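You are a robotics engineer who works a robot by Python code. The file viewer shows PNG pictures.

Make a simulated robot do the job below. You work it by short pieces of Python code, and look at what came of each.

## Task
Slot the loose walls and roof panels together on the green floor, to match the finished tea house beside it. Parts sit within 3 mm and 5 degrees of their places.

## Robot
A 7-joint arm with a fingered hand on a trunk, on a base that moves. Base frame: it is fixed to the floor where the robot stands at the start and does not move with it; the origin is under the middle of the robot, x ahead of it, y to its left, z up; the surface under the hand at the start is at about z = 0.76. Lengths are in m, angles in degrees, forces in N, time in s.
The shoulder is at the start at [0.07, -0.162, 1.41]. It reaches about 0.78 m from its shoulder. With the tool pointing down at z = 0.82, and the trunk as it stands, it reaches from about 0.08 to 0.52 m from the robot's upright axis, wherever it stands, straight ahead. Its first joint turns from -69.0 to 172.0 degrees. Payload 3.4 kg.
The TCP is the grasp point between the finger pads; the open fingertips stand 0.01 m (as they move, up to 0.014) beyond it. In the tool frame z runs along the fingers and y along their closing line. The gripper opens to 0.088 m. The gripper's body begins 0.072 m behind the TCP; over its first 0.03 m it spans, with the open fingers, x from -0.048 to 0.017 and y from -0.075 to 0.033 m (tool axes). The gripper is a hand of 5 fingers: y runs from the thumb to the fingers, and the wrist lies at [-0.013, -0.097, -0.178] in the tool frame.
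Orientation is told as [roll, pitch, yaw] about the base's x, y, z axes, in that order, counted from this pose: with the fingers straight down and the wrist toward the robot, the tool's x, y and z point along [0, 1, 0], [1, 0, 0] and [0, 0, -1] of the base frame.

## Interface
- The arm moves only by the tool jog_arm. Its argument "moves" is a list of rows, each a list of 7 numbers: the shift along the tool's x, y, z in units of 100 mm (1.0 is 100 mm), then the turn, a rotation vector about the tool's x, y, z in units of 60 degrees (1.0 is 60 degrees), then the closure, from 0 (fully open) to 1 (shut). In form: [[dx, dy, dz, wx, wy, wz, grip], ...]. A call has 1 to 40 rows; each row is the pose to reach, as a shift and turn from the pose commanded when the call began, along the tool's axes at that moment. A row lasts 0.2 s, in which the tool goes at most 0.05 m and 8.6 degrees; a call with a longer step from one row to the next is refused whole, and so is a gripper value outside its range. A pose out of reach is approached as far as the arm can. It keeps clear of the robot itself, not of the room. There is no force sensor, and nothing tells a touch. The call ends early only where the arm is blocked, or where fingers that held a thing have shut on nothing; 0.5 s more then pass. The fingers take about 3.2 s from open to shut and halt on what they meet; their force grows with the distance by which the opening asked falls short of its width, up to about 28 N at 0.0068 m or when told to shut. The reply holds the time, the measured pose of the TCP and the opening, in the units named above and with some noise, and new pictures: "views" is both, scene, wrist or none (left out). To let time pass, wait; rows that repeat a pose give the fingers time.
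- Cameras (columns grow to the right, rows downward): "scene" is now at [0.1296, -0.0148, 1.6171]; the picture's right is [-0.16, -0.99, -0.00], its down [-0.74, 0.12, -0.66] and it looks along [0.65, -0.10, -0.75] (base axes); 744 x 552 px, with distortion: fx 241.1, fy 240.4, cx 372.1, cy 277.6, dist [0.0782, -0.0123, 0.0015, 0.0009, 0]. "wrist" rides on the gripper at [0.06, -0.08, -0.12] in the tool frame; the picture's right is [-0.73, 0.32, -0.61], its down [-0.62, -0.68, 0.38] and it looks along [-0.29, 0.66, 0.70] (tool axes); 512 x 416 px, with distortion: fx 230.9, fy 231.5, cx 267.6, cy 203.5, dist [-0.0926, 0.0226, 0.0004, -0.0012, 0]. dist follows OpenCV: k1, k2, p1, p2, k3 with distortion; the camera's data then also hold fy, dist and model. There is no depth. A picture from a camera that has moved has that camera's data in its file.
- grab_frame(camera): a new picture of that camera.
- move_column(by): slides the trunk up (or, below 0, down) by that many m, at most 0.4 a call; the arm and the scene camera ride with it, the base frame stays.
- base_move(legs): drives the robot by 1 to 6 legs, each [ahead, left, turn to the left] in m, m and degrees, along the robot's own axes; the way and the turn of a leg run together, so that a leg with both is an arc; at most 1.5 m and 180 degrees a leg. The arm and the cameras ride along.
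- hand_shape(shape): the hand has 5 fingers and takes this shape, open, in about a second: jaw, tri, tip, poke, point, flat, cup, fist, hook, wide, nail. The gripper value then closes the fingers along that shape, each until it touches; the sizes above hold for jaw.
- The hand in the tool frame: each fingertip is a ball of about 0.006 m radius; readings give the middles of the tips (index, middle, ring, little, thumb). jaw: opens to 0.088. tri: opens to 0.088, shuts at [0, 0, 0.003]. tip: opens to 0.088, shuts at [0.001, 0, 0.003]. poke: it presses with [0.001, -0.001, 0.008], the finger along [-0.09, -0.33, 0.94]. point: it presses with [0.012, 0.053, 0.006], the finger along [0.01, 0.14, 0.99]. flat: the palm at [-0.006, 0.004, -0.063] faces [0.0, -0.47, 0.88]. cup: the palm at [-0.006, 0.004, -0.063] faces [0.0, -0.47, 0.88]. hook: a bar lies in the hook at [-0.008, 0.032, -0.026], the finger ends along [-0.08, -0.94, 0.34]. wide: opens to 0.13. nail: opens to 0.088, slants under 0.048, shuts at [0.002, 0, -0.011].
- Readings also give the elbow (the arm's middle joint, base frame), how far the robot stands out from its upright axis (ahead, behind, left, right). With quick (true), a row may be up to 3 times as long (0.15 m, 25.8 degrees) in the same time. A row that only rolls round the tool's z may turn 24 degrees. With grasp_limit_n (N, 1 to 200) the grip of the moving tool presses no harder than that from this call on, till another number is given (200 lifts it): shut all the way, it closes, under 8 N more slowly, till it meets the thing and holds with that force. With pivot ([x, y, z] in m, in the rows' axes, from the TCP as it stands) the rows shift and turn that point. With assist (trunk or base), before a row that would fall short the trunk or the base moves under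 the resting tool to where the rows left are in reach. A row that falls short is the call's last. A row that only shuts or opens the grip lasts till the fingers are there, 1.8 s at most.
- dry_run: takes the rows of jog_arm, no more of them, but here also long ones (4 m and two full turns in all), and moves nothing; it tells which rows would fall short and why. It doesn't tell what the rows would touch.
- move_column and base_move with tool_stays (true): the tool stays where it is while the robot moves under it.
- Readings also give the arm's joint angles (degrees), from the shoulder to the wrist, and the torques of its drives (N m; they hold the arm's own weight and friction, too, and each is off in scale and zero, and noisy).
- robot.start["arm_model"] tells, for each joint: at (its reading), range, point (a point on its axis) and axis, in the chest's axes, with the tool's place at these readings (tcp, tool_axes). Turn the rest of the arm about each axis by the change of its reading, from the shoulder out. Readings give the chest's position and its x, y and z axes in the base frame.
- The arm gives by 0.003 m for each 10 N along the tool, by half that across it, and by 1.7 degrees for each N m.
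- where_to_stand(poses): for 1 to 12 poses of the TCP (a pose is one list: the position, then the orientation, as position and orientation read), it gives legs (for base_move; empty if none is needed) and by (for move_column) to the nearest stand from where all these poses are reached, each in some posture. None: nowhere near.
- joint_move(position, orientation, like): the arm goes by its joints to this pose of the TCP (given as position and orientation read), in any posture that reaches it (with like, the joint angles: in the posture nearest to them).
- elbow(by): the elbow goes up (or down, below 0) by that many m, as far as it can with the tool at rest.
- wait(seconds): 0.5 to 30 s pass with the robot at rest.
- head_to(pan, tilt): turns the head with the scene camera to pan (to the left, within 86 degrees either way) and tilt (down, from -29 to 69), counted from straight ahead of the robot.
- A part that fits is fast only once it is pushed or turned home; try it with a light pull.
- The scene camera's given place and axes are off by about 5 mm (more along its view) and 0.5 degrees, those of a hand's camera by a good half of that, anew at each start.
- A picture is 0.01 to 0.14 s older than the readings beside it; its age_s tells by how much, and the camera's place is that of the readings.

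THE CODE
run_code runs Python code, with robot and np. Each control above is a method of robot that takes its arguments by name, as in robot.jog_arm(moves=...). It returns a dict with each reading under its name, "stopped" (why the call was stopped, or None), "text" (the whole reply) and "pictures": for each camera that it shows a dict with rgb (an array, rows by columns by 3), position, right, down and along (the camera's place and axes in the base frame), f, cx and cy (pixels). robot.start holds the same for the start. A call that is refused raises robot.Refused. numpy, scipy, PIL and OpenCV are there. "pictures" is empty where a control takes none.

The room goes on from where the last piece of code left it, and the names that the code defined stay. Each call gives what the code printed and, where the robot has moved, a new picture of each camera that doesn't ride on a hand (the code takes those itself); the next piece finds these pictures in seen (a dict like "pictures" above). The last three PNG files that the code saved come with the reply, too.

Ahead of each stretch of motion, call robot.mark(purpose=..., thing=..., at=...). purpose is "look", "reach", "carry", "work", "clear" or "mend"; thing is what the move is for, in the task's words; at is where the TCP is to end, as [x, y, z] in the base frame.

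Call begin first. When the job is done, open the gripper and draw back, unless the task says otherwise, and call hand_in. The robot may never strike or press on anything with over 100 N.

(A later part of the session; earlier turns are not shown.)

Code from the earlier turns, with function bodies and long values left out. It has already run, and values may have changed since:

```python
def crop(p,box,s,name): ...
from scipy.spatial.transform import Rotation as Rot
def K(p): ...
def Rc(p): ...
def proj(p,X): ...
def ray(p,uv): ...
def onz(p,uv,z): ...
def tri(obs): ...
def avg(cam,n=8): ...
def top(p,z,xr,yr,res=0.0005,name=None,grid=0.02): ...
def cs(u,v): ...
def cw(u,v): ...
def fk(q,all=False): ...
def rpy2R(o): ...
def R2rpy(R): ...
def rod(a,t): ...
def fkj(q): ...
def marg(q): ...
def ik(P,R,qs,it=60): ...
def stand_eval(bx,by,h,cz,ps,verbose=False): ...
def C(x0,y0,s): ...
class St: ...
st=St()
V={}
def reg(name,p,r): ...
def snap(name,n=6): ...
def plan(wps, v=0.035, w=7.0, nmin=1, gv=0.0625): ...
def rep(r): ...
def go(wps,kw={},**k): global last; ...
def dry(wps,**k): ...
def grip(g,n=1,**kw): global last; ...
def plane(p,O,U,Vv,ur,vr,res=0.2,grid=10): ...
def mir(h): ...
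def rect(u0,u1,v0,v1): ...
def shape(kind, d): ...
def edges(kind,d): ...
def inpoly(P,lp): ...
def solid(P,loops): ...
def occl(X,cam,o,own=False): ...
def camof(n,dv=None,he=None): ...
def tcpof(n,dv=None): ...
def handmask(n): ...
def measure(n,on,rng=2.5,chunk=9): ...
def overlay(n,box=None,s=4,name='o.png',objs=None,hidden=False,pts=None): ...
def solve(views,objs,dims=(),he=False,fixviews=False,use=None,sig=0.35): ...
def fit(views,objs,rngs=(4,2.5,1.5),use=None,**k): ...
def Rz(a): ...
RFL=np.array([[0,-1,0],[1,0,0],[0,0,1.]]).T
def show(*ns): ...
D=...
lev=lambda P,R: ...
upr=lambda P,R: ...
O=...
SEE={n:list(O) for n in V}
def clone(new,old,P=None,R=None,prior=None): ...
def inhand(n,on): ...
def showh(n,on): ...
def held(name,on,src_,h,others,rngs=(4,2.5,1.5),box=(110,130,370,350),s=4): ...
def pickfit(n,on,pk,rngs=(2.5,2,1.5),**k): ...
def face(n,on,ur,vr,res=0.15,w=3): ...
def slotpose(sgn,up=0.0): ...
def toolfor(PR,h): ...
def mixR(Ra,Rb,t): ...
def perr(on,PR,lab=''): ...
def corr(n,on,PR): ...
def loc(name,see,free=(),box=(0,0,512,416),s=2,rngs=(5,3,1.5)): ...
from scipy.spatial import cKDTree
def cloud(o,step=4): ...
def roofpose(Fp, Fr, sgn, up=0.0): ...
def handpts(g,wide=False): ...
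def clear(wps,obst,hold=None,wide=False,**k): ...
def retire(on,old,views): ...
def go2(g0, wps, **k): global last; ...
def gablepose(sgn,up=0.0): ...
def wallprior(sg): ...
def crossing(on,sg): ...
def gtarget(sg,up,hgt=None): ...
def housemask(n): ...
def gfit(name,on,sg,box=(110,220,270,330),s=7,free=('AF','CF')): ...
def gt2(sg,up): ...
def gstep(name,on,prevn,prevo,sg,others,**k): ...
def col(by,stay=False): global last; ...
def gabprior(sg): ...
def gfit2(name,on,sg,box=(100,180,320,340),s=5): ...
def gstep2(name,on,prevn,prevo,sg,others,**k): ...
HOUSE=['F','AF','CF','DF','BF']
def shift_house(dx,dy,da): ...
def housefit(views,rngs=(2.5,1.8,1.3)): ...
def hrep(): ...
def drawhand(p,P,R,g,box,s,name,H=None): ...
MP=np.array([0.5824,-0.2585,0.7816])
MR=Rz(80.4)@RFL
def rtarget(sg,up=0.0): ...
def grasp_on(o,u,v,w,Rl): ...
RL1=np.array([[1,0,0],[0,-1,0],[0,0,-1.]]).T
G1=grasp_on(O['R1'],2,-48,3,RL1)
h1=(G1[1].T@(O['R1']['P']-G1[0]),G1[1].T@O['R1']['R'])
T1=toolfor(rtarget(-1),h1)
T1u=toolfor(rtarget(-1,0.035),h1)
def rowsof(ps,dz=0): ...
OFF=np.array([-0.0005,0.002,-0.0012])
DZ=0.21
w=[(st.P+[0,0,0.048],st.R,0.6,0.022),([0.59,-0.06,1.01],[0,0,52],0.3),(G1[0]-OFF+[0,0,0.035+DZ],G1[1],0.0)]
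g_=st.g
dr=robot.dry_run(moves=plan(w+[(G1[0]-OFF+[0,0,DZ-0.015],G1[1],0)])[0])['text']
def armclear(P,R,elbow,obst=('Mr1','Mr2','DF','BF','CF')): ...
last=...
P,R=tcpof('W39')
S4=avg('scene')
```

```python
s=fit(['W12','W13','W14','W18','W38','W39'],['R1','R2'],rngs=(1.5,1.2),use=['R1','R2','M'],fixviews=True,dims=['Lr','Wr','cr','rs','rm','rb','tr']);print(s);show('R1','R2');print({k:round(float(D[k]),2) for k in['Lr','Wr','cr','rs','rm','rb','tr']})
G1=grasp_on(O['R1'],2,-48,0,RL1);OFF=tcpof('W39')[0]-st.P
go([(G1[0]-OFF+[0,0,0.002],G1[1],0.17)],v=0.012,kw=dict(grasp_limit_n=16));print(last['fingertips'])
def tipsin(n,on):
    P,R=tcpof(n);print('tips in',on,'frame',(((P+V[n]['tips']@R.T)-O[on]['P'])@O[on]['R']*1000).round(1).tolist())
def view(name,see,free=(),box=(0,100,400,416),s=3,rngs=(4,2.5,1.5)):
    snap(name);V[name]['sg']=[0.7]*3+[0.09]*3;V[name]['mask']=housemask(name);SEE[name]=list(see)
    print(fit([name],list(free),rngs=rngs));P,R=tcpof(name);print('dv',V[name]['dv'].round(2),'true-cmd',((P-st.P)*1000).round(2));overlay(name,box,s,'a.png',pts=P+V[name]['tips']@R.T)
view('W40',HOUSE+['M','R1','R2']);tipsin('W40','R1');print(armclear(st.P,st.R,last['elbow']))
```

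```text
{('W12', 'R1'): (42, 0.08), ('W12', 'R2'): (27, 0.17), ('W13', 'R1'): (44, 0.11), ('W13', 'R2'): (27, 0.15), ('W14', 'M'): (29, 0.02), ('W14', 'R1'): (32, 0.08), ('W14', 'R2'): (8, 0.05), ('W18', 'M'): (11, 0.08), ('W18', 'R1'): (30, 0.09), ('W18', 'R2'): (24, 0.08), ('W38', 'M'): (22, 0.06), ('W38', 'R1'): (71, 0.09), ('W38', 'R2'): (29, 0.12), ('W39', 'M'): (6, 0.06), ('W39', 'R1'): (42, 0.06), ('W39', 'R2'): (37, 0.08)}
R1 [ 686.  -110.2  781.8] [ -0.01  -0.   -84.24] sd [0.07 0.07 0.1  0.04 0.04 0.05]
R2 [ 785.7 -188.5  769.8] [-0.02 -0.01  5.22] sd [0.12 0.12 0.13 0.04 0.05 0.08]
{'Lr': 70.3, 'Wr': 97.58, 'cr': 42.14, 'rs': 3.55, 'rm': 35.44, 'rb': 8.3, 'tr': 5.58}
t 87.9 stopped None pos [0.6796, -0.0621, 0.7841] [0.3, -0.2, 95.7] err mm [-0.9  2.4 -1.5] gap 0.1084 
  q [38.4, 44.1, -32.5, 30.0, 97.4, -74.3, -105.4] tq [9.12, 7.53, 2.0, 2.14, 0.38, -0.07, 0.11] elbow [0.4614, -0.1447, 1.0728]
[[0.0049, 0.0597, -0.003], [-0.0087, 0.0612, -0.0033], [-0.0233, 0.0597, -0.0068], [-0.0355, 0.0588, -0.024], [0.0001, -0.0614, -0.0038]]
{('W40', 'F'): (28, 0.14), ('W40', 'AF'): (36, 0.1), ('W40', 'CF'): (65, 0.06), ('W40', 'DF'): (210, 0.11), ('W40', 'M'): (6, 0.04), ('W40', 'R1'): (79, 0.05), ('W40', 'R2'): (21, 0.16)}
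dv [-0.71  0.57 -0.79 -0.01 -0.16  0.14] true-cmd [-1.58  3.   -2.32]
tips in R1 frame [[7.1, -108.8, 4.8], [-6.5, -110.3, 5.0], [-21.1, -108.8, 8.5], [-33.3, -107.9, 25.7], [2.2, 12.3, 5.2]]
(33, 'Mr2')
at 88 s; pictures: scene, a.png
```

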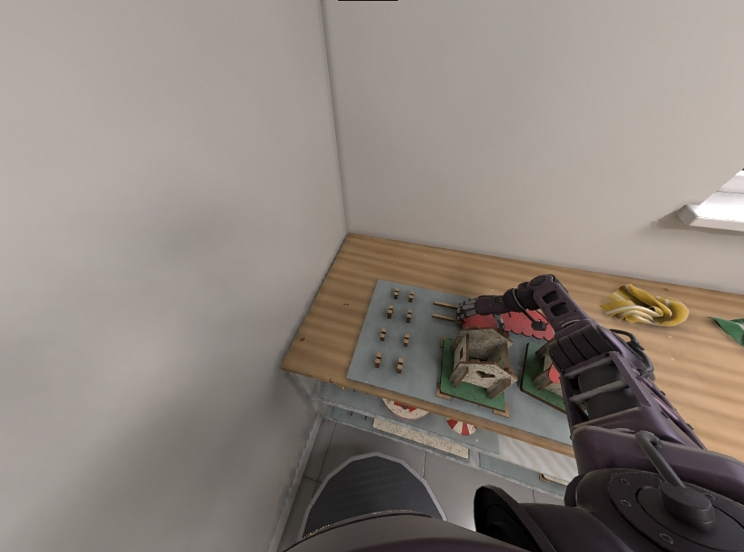

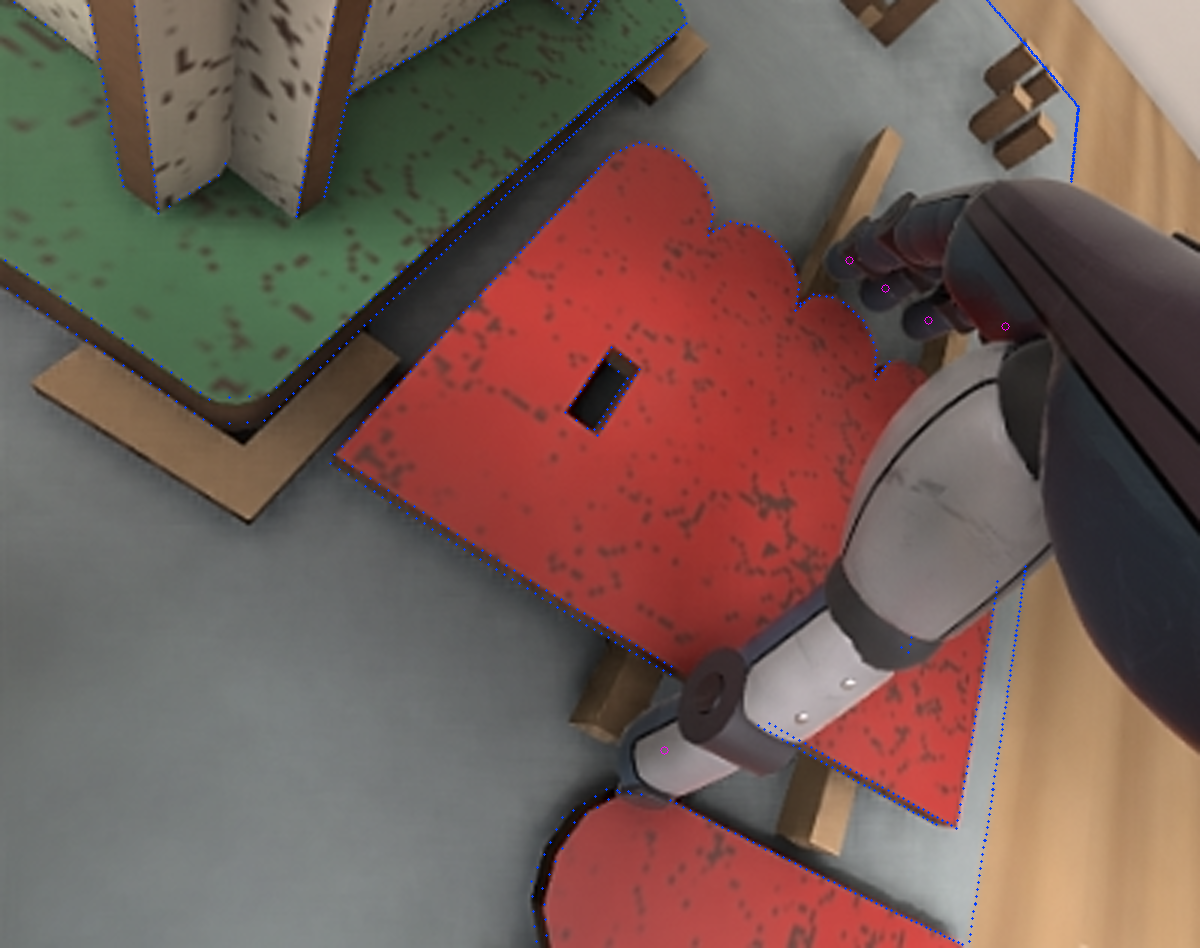

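```python
rows=[[0,0,0.011,0,0,0,0.21],[0,0,0.011,0,0,0,0.26],[0,0,0.011,0,0,0,0.36],[0,0,0.011,0,0,0,0.36]]
r=robot.jog_arm(moves=rows,grasp_limit_n=16);last=r;st.P=st.P+st.R@[0,0,0.0011];st.g=0.36;rep(r);print(r['fingertips'])
clone('R1a','R1')
view('W41',HOUSE+['M','R1a','R2'],['R1a']);tipsin('W41','R1a');show('R1','R1a')
```

```text
t 89.4 stopped None pos [0.6792, -0.0619, 0.7857] [0.1, 0.0, 95.8] err mm [-1.3  2.6  1.2] gap 0.0956 
  q [38.8, 44.2, -32.6, 29.8, 97.2, -74.4, -105.3] tq [6.52, 4.75, 0.82, 0.99, -0.02, 0.12, -0.05] elbow [0.463, -0.1441, 1.0742]
[[0.005, 0.0521, 0.0002], [-0.0089, 0.0527, -0.0001], [-0.0232, 0.0518, -0.001], [-0.0361, 0.0465, -0.0157], [-0.0008, -0.0512, 0.0002]]
{('W41', 'F'): (94, 0.11), ('W41', 'AF'): (34, 0.05), ('W41', 'CF'): (60, 0.07), ('W41', 'DF'): (135, 0.09), ('W41', 'M'): (6, 0.1), ('W41', 'R1a'): (53, 0.11), ('W41', 'R2'): (26, 0.12)}
dv [ 0.29 -0.91  0.66 -0.03 -0.11 -0.07] true-cmd [-0.98  1.72  1.83]
tips in R1a frame [[7.4, -100.8, 3.1], [-6.5, -101.5, 3.4], [-20.8, -100.7, 4.4], [-33.7, -95.6, 19.2], [0.7, 2.5, 3.7]]
R1 [ 686.  -110.2  781.8] [ -0.01  -0.   -84.24] sd [0.07 0.07 0.1  0.04 0.04 0.05]
R1a [ 685.8 -111.1  782.5] [ -0.25   0.32 -84.76] sd [0.08 0.12 0.38 0.29 0.2  0.07]
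at 89 s; pictures: scene, a.png
```

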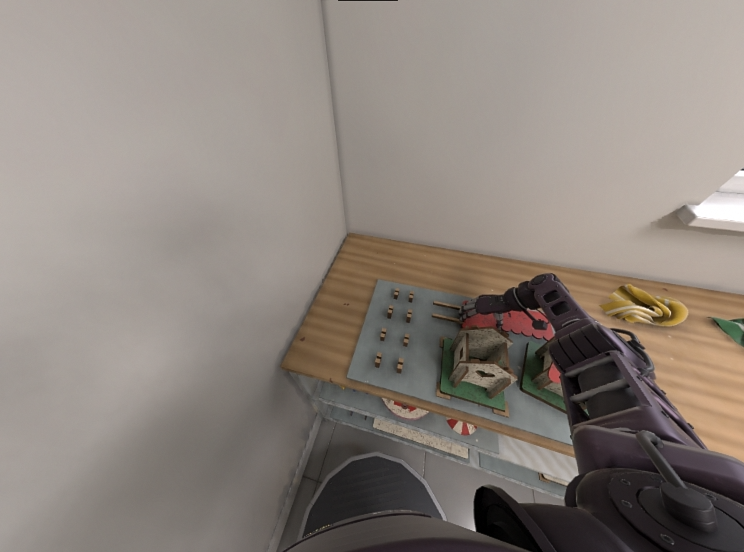

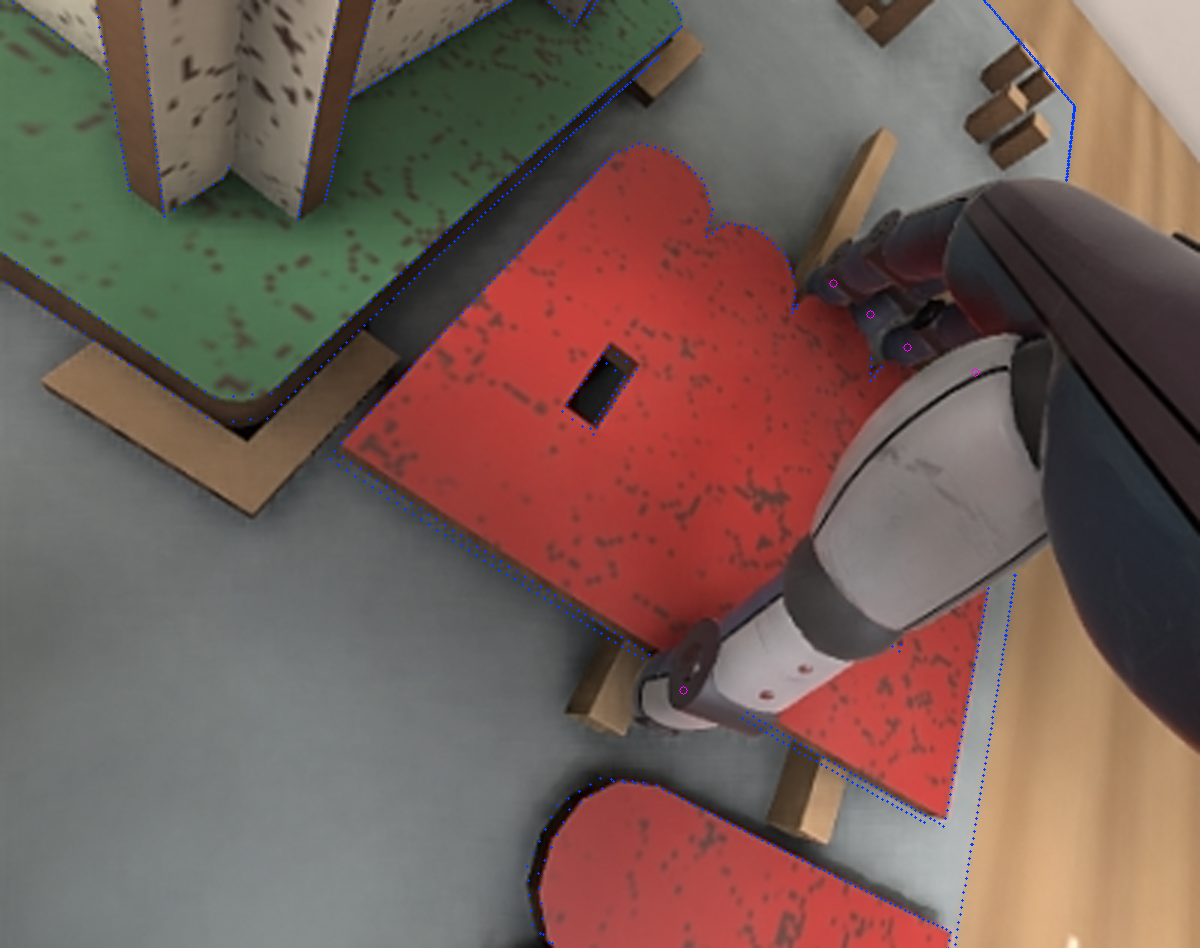

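```python
a=C(0,100,3)
pickfit('W41','R1a',[((70.3,0,2.8),a(342,443)),((-70.3,0,2.8),a(946,819)),((42,-35.4,2.8),a(602,386)),((42.2,-83.5,2.8),a(711,238))],rngs=(2,1.5,1.2));tipsin('W41','R1a')
P,R=tcpof('W41');overlay('W41',(200,150,330,360),6,'a.png',pts=P+V['W41']['tips']@R.T)
im=V['W41']['rgb'];crop((255*(im/255.)**0.6).astype(np.uint8),(250,160,330,240),12,'b.png')
```

```text
{('W41', 'F'): (92, 0.11), ('W41', 'AF'): (34, 0.06), ('W41', 'CF'): (60, 0.07), ('W41', 'DF'): (135, 0.09), ('W41', 'M'): (6, 0.1), ('W41', 'R1a'): (72, 0.05), ('W41', 'R2'): (26, 0.13)}
R1a [ 685.7 -109.8  782.6] [ -0.08  -0.4  -84.81] sd [0.08 0.09 0.32 0.24 0.18 0.06]
in hand [ -1.47 -47.39   3.78] [   0.49 -126.56 -127.35]
tips in R1a frame [[7.4, -99.4, 4.2], [-6.5, -100.1, 4.5], [-20.8, -99.4, 5.4], [-33.7, -94.1, 20.1], [0.6, 3.8, 3.6]]
at 89 s; pictures: a.png, b.png
```

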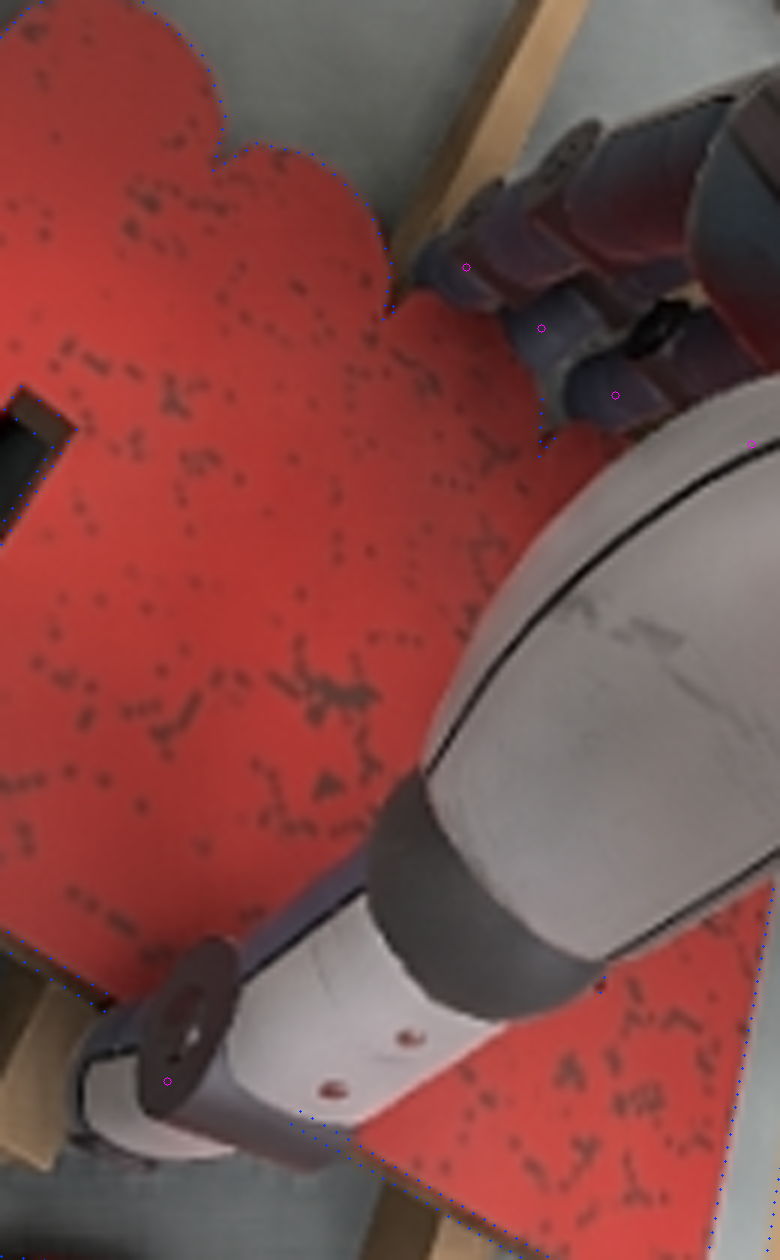

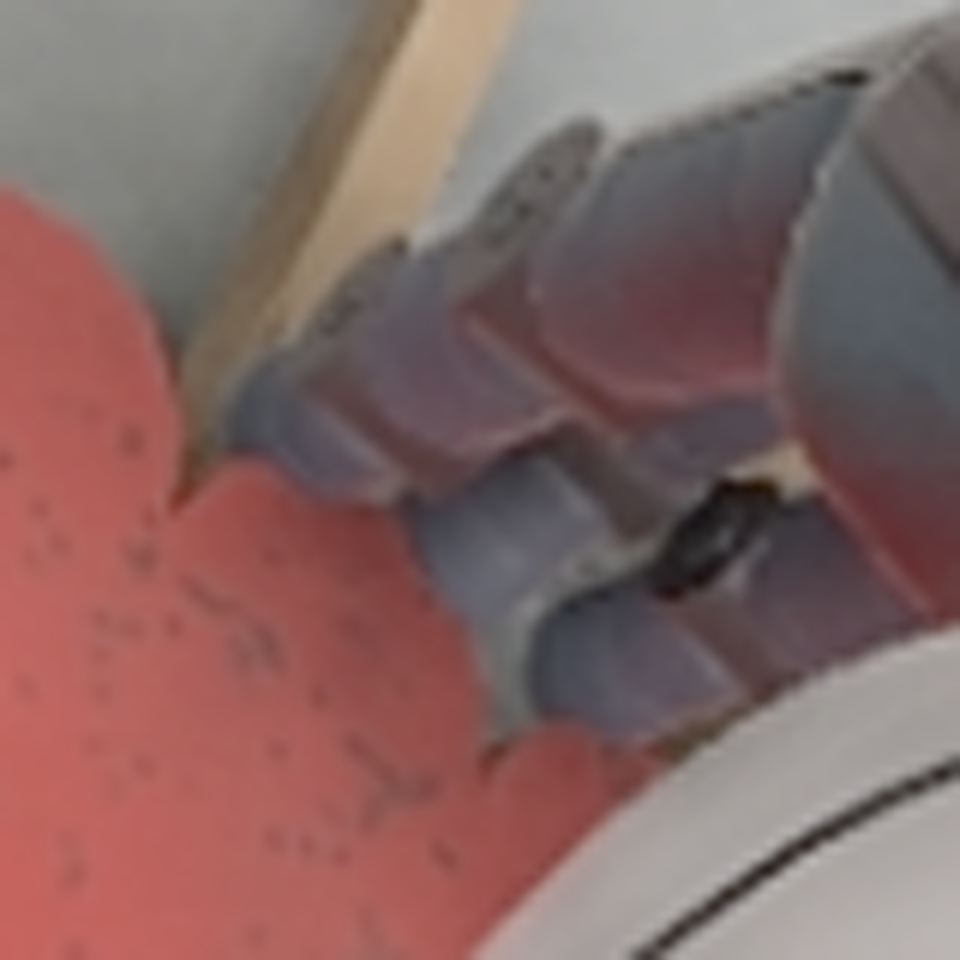

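```python
def showr(n,on,RL):
    p,r=inhand(n,on);print('in hand',(p*1000).round(2),Rot.from_matrix(r@RL).as_rotvec(degrees=True).round(2))
def rstep(name,on,pn,po,others,RL,box=(0,100,400,416),s=3,rngs=(5,3,2,1.3)):
    h=inhand(pn,po);snap(name);V[name]['sg']=[0.7]*3+[0.09]*3;V[name]['mask']=housemask(name);SEE[name]=[on]+others;P,R=tcpof(name);clone(on,po,P+R@h[0],R@h[1])
    fit([name],[],rngs=(3,2),use=others);P,R=tcpof(name);clone(on,po,P+R@h[0],R@h[1]);fit([name],[on],rngs=rngs[:-1],use=[on],fixviews=True)
    print(fit([name],[on],rngs=rngs[-1:]));show(on);showr(name,on,RL);tipsin(name,on);P,R=tcpof(name)
    print('dv',V[name]['dv'].round(2),'true-cmd',((P-st.P)*1000).round(2));overlay(name,box,s,'a.png',pts=P+V[name]['tips']@R.T)
showr('W41','R1a',RL1)
robot.mark(purpose='carry',thing='first roof panel',at=T1[0].tolist())
go([(st.P+[0,0,0.022],st.R,st.g)],v=0.007)
rstep('W42','R1b','W41','R1a',HOUSE+['M','R2'],RL1)
```

```text
in hand [ -1.47 -47.39   3.78] [0.36 0.1  0.54]
t 90.5 stopped stopped in row 4: the held thing left the tool; the commanded pose is now the measured one pos [0.6787, -0.063, 0.8031] [0.2, -0.2, 95.8] err mm [-1.8  1.5 -3.4] gap 0.0813 
  q [35.5, 47.9, -31.6, 39.6, 97.9, -74.5, -99.1] tq [8.87, 7.83, 2.9, 2.06, 0.47, -0.16, 0.09] elbow [0.4546, -0.165, 1.0781]
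time: 90.5
position: [0.6787, -0.063, 0.8031]
orientation: [0.2, -0.2, 95.8]
finger_gap: 0.0813
shape: wide
fingertips: [[0.0054, 0.0468, 0.0035], [-0.0089, 0.0475, 0.0028], [-0.0233, 0.0484, 0.0003], [-0.0366, 0.0455, -0.0156], [0.0008, -0.0469, 0.0019]]
joint angles: [35.5, 47.9, -31.6, 39.6, 97.9, -74.5, -99.1]
joint torques: [8.87, 7.83, 2.9, 2.06, 0.47, -0.16, 0.09]
elbow: [0.4546, -0.165, 1.0781]
joints allow a turn about the tool's z of: [50.0, -10.0]
trunk travel left (down, up): [-0.727, 0.213]
robot x, y, heading: [0.078, 0.0546, 29.6]
stands out: [0.521, 0.261, 0.261, 0.556]
chest position: [0.0804, 0.0565, 1.241]
chest axes: [[0.8705, 0.4922, -0.0004], [-0.4922, 0.8705, 0.0024], [0.0015, -0.0019, 1.0]]
head pan, tilt: [-9.2, 49.0]
stopped in row 4: the held thing left the tool; the commanded pose is now the measured one
{('W42', 'R1b'): (34, 0.15), ('W42', 'F'): (61, 0.12), ('W42', 'AF'): (38, 0.08), ('W42', 'CF'): (45, 0.05), ('W42', 'DF'): (89, 0.06), ('W42', 'M'): (6, 0.05), ('W42', 'R2'): (23, 0.13)}
R1b [ 685.5 -103.9  791.1] [  2.08  -2.09 -87.4 ] sd [0.15 0.17 0.48 0.36 0.29 0.11]
in hand [ -2.19 -41.75  12.73] [ 2.23 -2.11  3.11]
tips in R1b frame [[12.0, -87.6, 13.0], [-2.3, -89.0, 13.2], [-16.7, -90.6, 15.2], [-30.7, -87.9, 30.5], [2.3, 5.7, 10.7]]
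dv [ 0.42  0.4   0.74 -0.11 -0.12 -0.05] true-cmd [-1.35  1.93 -2.69]
at 91 s; pictures: scene, a.png
```

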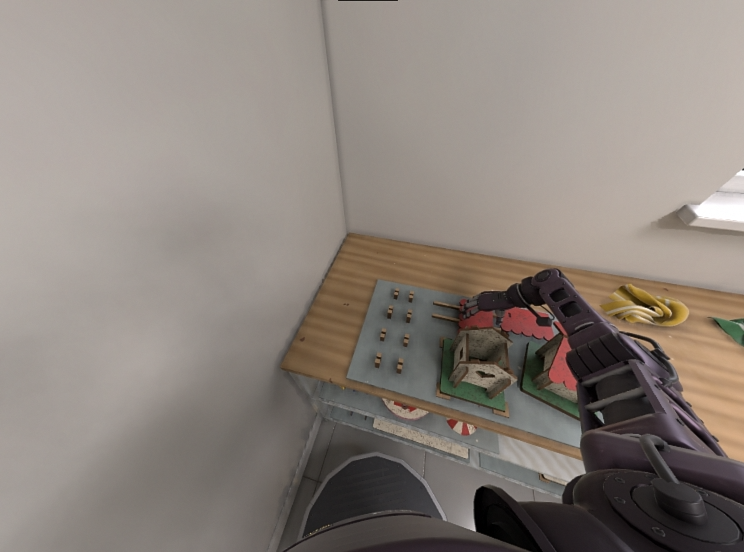

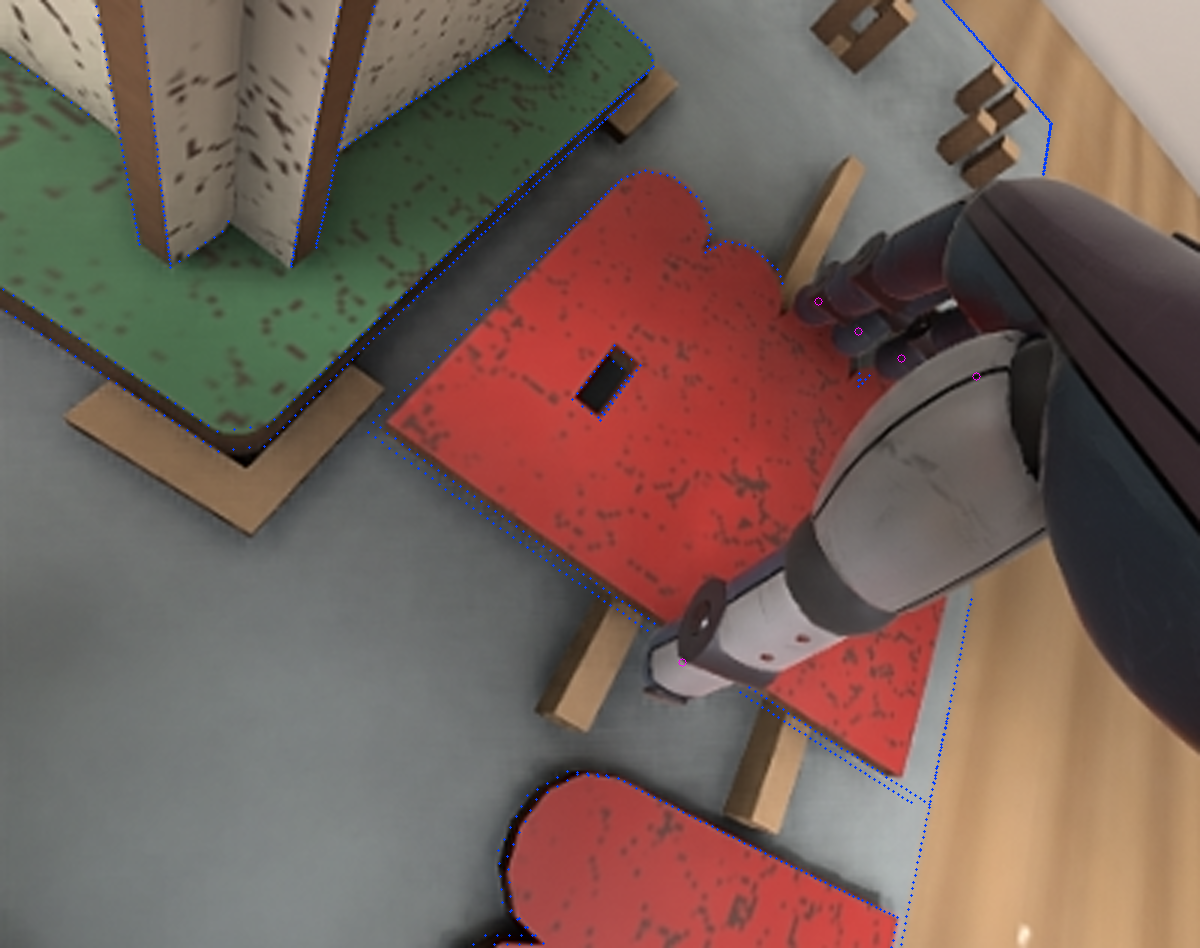

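```python
st.P,st.R=tcpof('W42');V['W42']['cmdP'],V['W42']['cmdR']=st.P.copy(),st.R.copy()
clone('R1b','R1',prior=lambda P,R:np.r_[lev(P,R),(P[2]-0.7818)/0.0003])
pickfit('W42','R1b',[((70.3,0,2.8),a(387,422)),((-70.3,0,2.8),a(903,775)),((42,-35.4,2.8),a(608,380)),((42.2,-83.5,2.8),a(706,253))],rngs=(2,1.5,1.2))
c=camof('W42');X=onz(c,[a(*p) for p in[(553,718),(585,732),(745,827),(779,834),(851,156),(865,165)]],0.779);print(((X-O['R1b']['P'])@O['R1b']['R']*1000).round(1));print(X)
X=onz(camof('W39'),[a(*p) for p in[(531,716),(565,729),(826,179),(839,188)]],0.779);print(X)
im=V['W42']['rgb'];br=(255*(im/255.)**0.6).astype(np.uint8);crop(br,(200,270,290,350),10,'b.png');crop(br,(250,160,330,240),10,'c.png')
S5=avg('scene',12);crop((255*(S5['rgb']/255.)**0.7).astype(np.uint8),(440,275,540,345),11,'a.png')
```

```text
{('W42', 'R1b'): (60, 0.06), ('W42', 'F'): (61, 0.13), ('W42', 'AF'): (37, 0.09), ('W42', 'CF'): (45, 0.05), ('W42', 'DF'): (88, 0.06), ('W42', 'M'): (6, 0.05), ('W42', 'R2'): (23, 0.13)}
R1b [686.3 -99.4 781.9] [  0.    -0.   -86.61] sd [0.07 0.07 0.16 0.05 0.05 0.05]
in hand [ -3.45 -37.4   21.86] [   2.7  -126.04 -126.22]
[[  12.2   24.8   -2.9]
 [   5.1   24.    -2.9]
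 [ -36.7   24.3   -2.9]
 [ -45.5   22.3   -2.9]
 [  18.7 -174.5   -2.9]
 [  12.1 -177.    -2.9]]
[[ 0.6756 -0.1249  0.779 ]
 [ 0.6826 -0.1237  0.779 ]
 [ 0.7243 -0.1215  0.779 ]
 [ 0.733  -0.119   0.779 ]
 [ 0.6573  0.0736  0.779 ]
 [ 0.6637  0.0765  0.779 ]]
[[ 0.6758 -0.1248  0.779 ]
 [ 0.6836 -0.1232  0.779 ]
 [ 0.6574  0.0728  0.779 ]
 [ 0.6636  0.075   0.779 ]]
at 91 s; pictures: b.png, c.png, a.png
```

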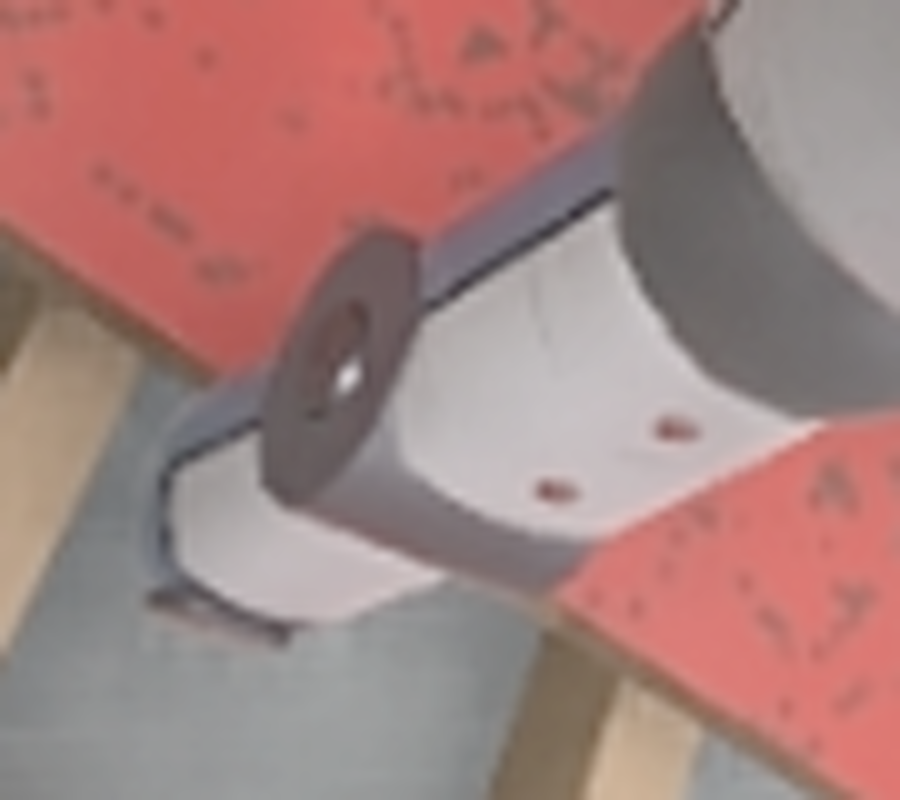

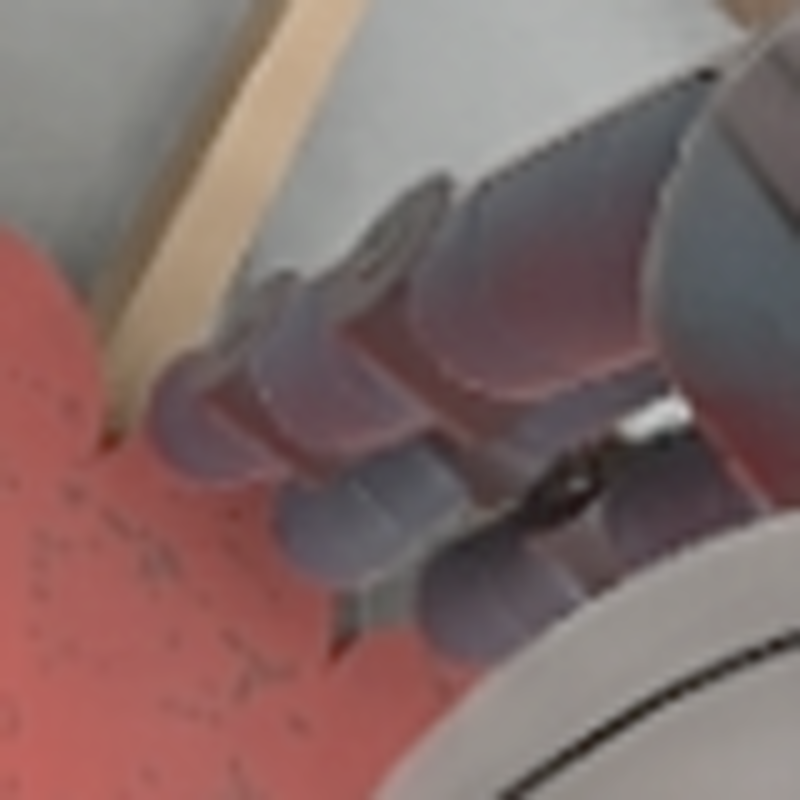

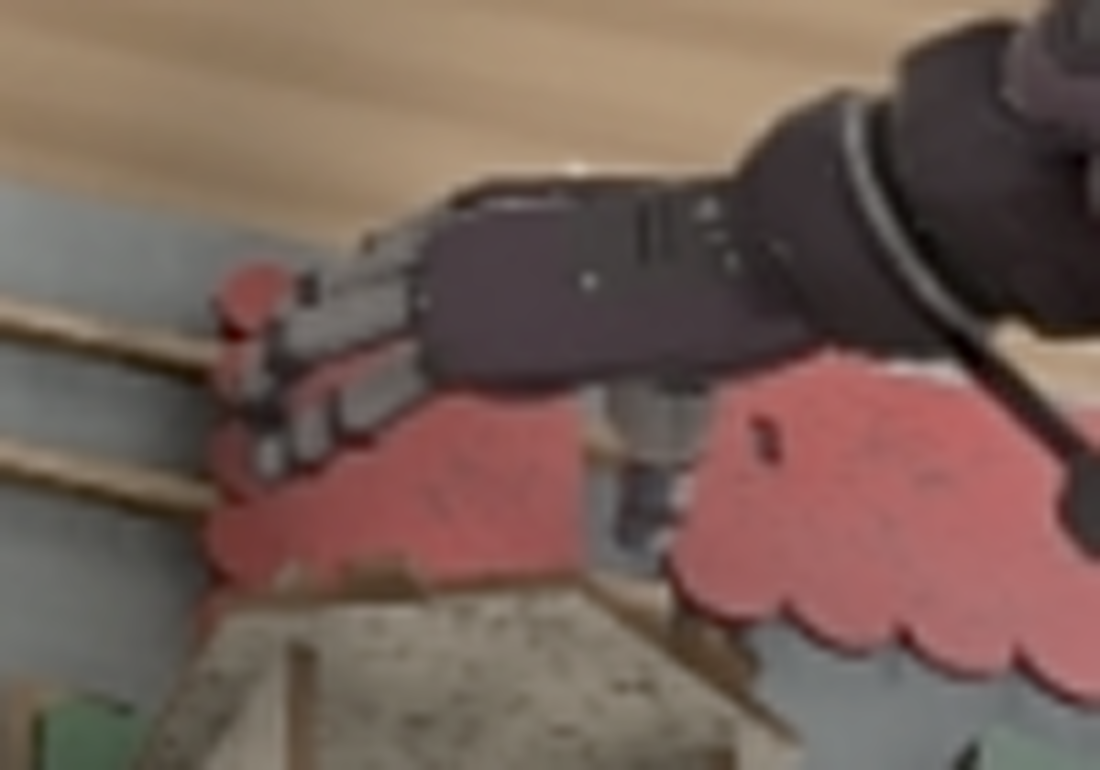

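```python
G1=grasp_on(O['R1b'],-4,-48.3,-3.5,Rz(1.0)@RL1);print(G1[0],R2rpy(G1[1]))
w=[(G1[0]+[0,0,0.016],G1[1],0.15,0.007),(G1[0],G1[1],0.15,0.007)]
dr=robot.dry_run(moves=plan(w)[0])['text'];print(dr)
if dr.startswith('every'):
    robot.mark(purpose='mend',thing='first roof panel',at=G1[0].tolist())
    go(w,kw=dict(grasp_limit_n=11))
    view('W43',HOUSE+['M','R1b','R2']);tipsin('W43','R1b');print(armclear(st.P,st.R,last['elbow']),last['trunk travel left (down, up)'])
```

```text
[ 0.6874 -0.051   0.7784] [-0.0006  0.0008 94.3857]
every row is in reach
fingertips at the last pose, as now bent (base frame): [[0.679, -0.004, 0.775], [0.692, -0.002, 0.775], [0.706, -0.001, 0.778], [0.72, -0.003, 0.793], [0.691, -0.097, 0.777]]
t 92.4 stopped None pos [0.6868, -0.0521, 0.7782] [0.2, -0.1, 94.6] err mm [-0.6 -1.1 -0.2] gap 0.1051 
  q [44.8, 39.4, -32.8, 17.5, 95.2, -74.5, -110.6] tq [10.59, 5.66, 1.22, 1.65, 0.33, -0.24, 0.0] elbow [0.4769, -0.1127, 1.0809]
{('W43', 'F'): (30, 0.22), ('W43', 'AF'): (33, 0.07), ('W43', 'CF'): (112, 0.1), ('W43', 'DF'): (24, 0.09), ('W43', 'M'): (5, 0.07), ('W43', 'R1b'): (87, 0.08), ('W43', 'R2'): (16, 0.12)}
dv [ 0.83  0.17  0.4   0.16 -0.08 -0.04] true-cmd [ 0.23 -0.95  0.2 ]
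tips in R1b frame [[2.3, -107.4, -0.1], [-11.9, -108.4, -0.4], [-25.4, -109.3, 3.7], [-39.9, -106.0, 21.3], [-5.7, 13.8, 1.8]]
(45, 'Mr2') [-0.727, 0.213]
at 92 s; pictures: scene, a.png
```

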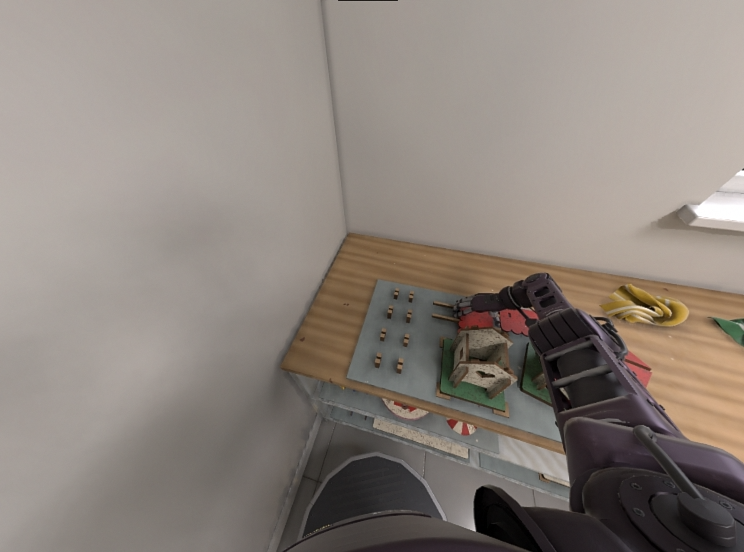

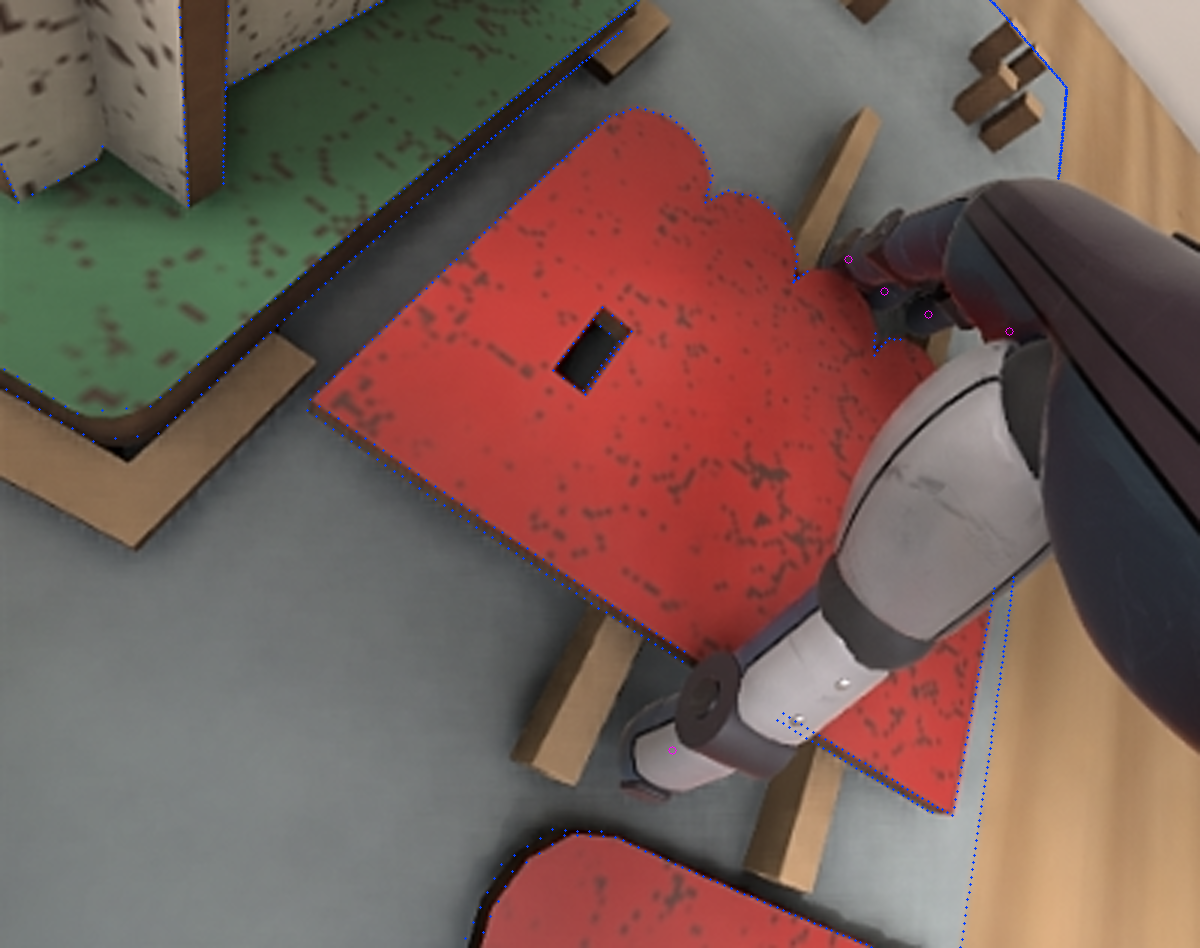

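```python
rows=[[0,0.012,0,0,0,0,0.2],[0,0.012,0,0,0,0,0.36],[0,0.012,0,0,0,0,0.36]]
r=robot.jog_arm(moves=rows);last=r;st.P=st.P+st.R@[0,0.0012,0];st.g=0.36;rep(r);print(r['fingertips'])
rstep('W44','R1c','W43','R1b',HOUSE+['M','R2'],RL1)
robot.mark(purpose='carry',thing='first roof panel',at=T1[0].tolist())
go([(st.P+[0,0,0.025],st.R,st.g)],v=0.008);print(last['fingertips'])
rstep('W45','R1d','W44','R1c',HOUSE+['M','R2'],RL1)
```

```text
t 93.8 stopped None pos [0.6874, -0.0516, 0.7803] [0.2, -0.2, 94.6] err mm [ 0.1 -1.8  1.9] gap 0.0936 
  q [44.9, 39.4, -32.8, 17.6, 95.2, -74.7, -110.4] tq [9.11, 5.09, 1.05, 1.57, 0.18, 0.01, 0.04] elbow [0.4769, -0.1127, 1.0809]
[[0.0049, 0.0526, 0.0015], [-0.009, 0.0519, 0.001], [-0.0238, 0.0494, 0.0001], [-0.0359, 0.0453, -0.0145], [-0.0001, -0.0559, -0.001]]
{('W44', 'R1c'): (43, 0.24), ('W44', 'F'): (30, 0.14), ('W44', 'AF'): (34, 0.04), ('W44', 'CF'): (272, 0.09), ('W44', 'DF'): (25, 0.08), ('W44', 'M'): (4, 0.1), ('W44', 'R2'): (15, 0.06)}
R1c [686.1 -99.5 782.4] [  0.33  -1.62 -87.1 ] sd [0.12 0.17 0.37 0.29 0.24 0.1 ]
in hand [  5.45 -47.79  -2.34] [ 1.93 -0.43  1.71]
tips in R1c frame [[2.5, -100.4, -0.4], [-11.5, -100.1, -0.1], [-26.3, -98.1, 0.6], [-38.7, -93.8, 15.0], [-5.8, 7.9, -1.6]]
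dv [ 0.24  0.19  0.03  0.11 -0.07  0.02] true-cmd [ 0.32 -1.62  1.93]
t 95.1 stopped None pos [0.6861, -0.0499, 0.8032] [0.2, -0.2, 94.6] err mm [-1.2 -0.1 -0.2] gap 0.0768 
  q [37.9, 45.6, -31.4, 36.8, 96.0, -74.3, -98.5] tq [9.81, 7.11, 2.57, 1.83, 0.44, -0.17, 0.0] elbow [0.4611, -0.1509, 1.0759]
[[0.0042, 0.0313, 0.0064], [-0.0091, 0.0471, 0.0026], [-0.0228, 0.0448, 0.0011], [-0.0359, 0.0421, -0.0121], [0.0002, -0.038, 0.0028]]
{('W45', 'R1d'): (26, 0.1), ('W45', 'F'): (26, 0.12), ('W45', 'AF'): (41, 0.07), ('W45', 'CF'): (57, 0.09), ('W45', 'DF'): (54, 0.09), ('W45', 'M'): (6, 0.04), ('W45', 'R2'): (18, 0.11)}
R1d [683.9 -96.3 800.9] [  1.93  -4.94 -89.11] sd [0.24 0.23 0.63 0.46 0.47 0.15]
in hand [  6.52 -46.5    2.44] [ 5.27 -1.96  3.59]
tips in R1d frame [[2.6, -77.8, 3.2], [-9.9, -94.0, 8.0], [-23.7, -92.5, 8.9], [-37.4, -89.4, 21.4], [-5.8, -8.9, 0.2]]
dv [ 0.61  0.42  0.34  0.08 -0.01 -0.04] true-cmd [-0.6   0.31  0.14]
at 95 s; pictures: scene, a.png
```

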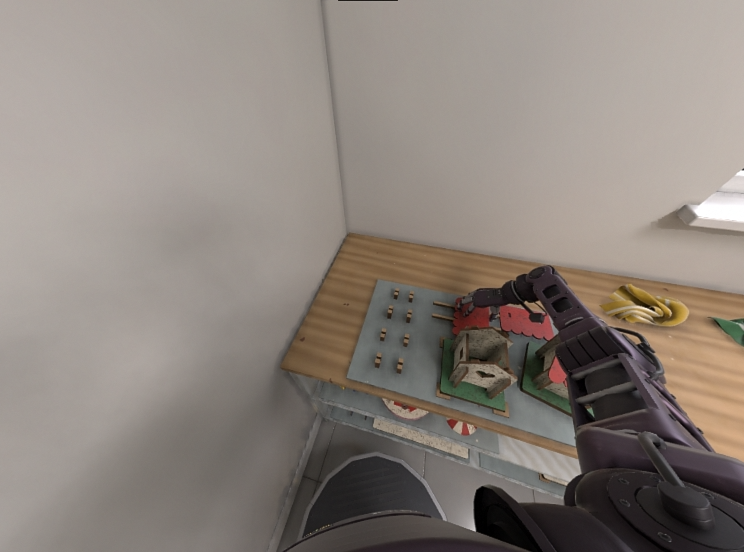

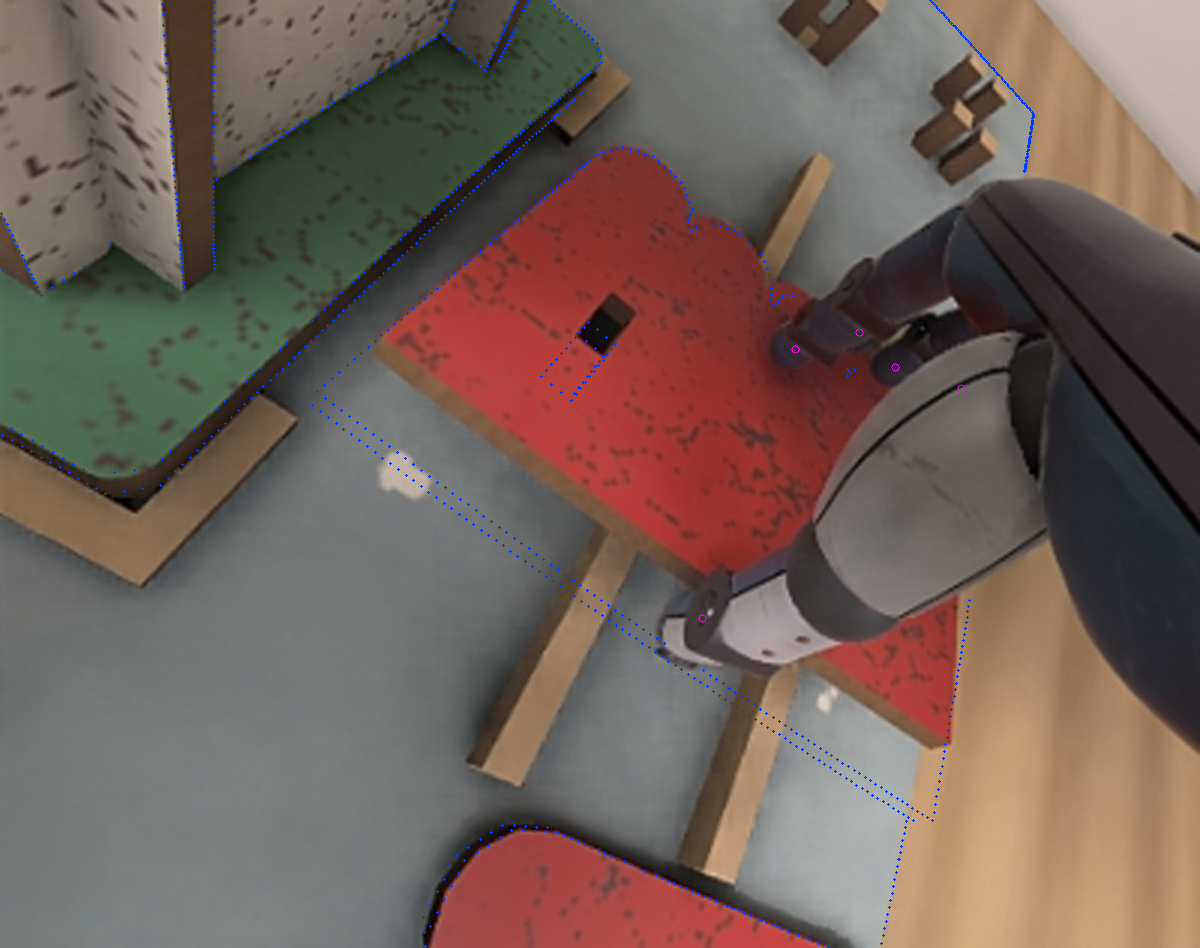

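```python
pickfit('W45','R1d',[((70.3,0,2.8),a(379,340)),((-70.3,0,2.8),a(950,741)),((42,-35.4,2.8),a(606,324)),((42.2,-83.5,2.8),a(692,228)),((14,-83.5,2.8),a(772,300))],rngs=(2,1.5,1.2));tipsin('W45','R1d');showr('W45','R1d',RL1)
o=O['R1d'];print('corners',(np.array([[70,0,-3],[-70,0,-3],[56,-97,-3],[0,-97,-3],[-56,-97,-3]])/1000@o['R'].T+o['P']))
P,R=tcpof('W45');overlay('W45',(110,130,350,360),5,'a.png',pts=P+V['W45']['tips']@R.T)
P,R=tcpof('W44');overlay('W44',(90,120,350,380),4,'b.png',pts=P+V['W44']['tips']@R.T)
S5=avg('scene',12);crop((255*(S5['rgb']/255.)**0.7).astype(np.uint8),(435,275,535,345),11,'c.png')
print(robot.grab_frame(camera='wrist').keys())
```

```text
{('W45', 'R1d'): (72, 0.17), ('W45', 'F'): (26, 0.12), ('W45', 'AF'): (40, 0.07), ('W45', 'CF'): (57, 0.09), ('W45', 'DF'): (54, 0.09), ('W45', 'M'): (6, 0.04), ('W45', 'R2'): (18, 0.11)}
R1d [684.2 -82.7 801.9] [  1.02 -12.32 -87.89] sd [0.14 0.12 0.3  0.18 0.2  0.08]
in hand [  5.19 -32.96   1.54] [   3.63 -111.88 -139.68]
tips in R1d frame [[1.6, -63.8, 9.3], [-11.1, -78.9, 16.3], [-24.9, -76.9, 17.1], [-38.4, -72.0, 29.2], [-5.2, 4.4, -2.4]]
in hand [  5.19 -32.96   1.54] [12.61 -0.94  2.35]
corners [[ 0.6143 -0.0862  0.7977]
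 [ 0.7542 -0.0805  0.8001]
 [ 0.6248  0.0091  0.7773]
 [ 0.6807  0.0113  0.7782]
 [ 0.7367  0.0136  0.7792]]
dict_keys(['stopped', 'text', 'taken', 'pictures'])
at 95 s; pictures: a.png, b.png, c.png
```

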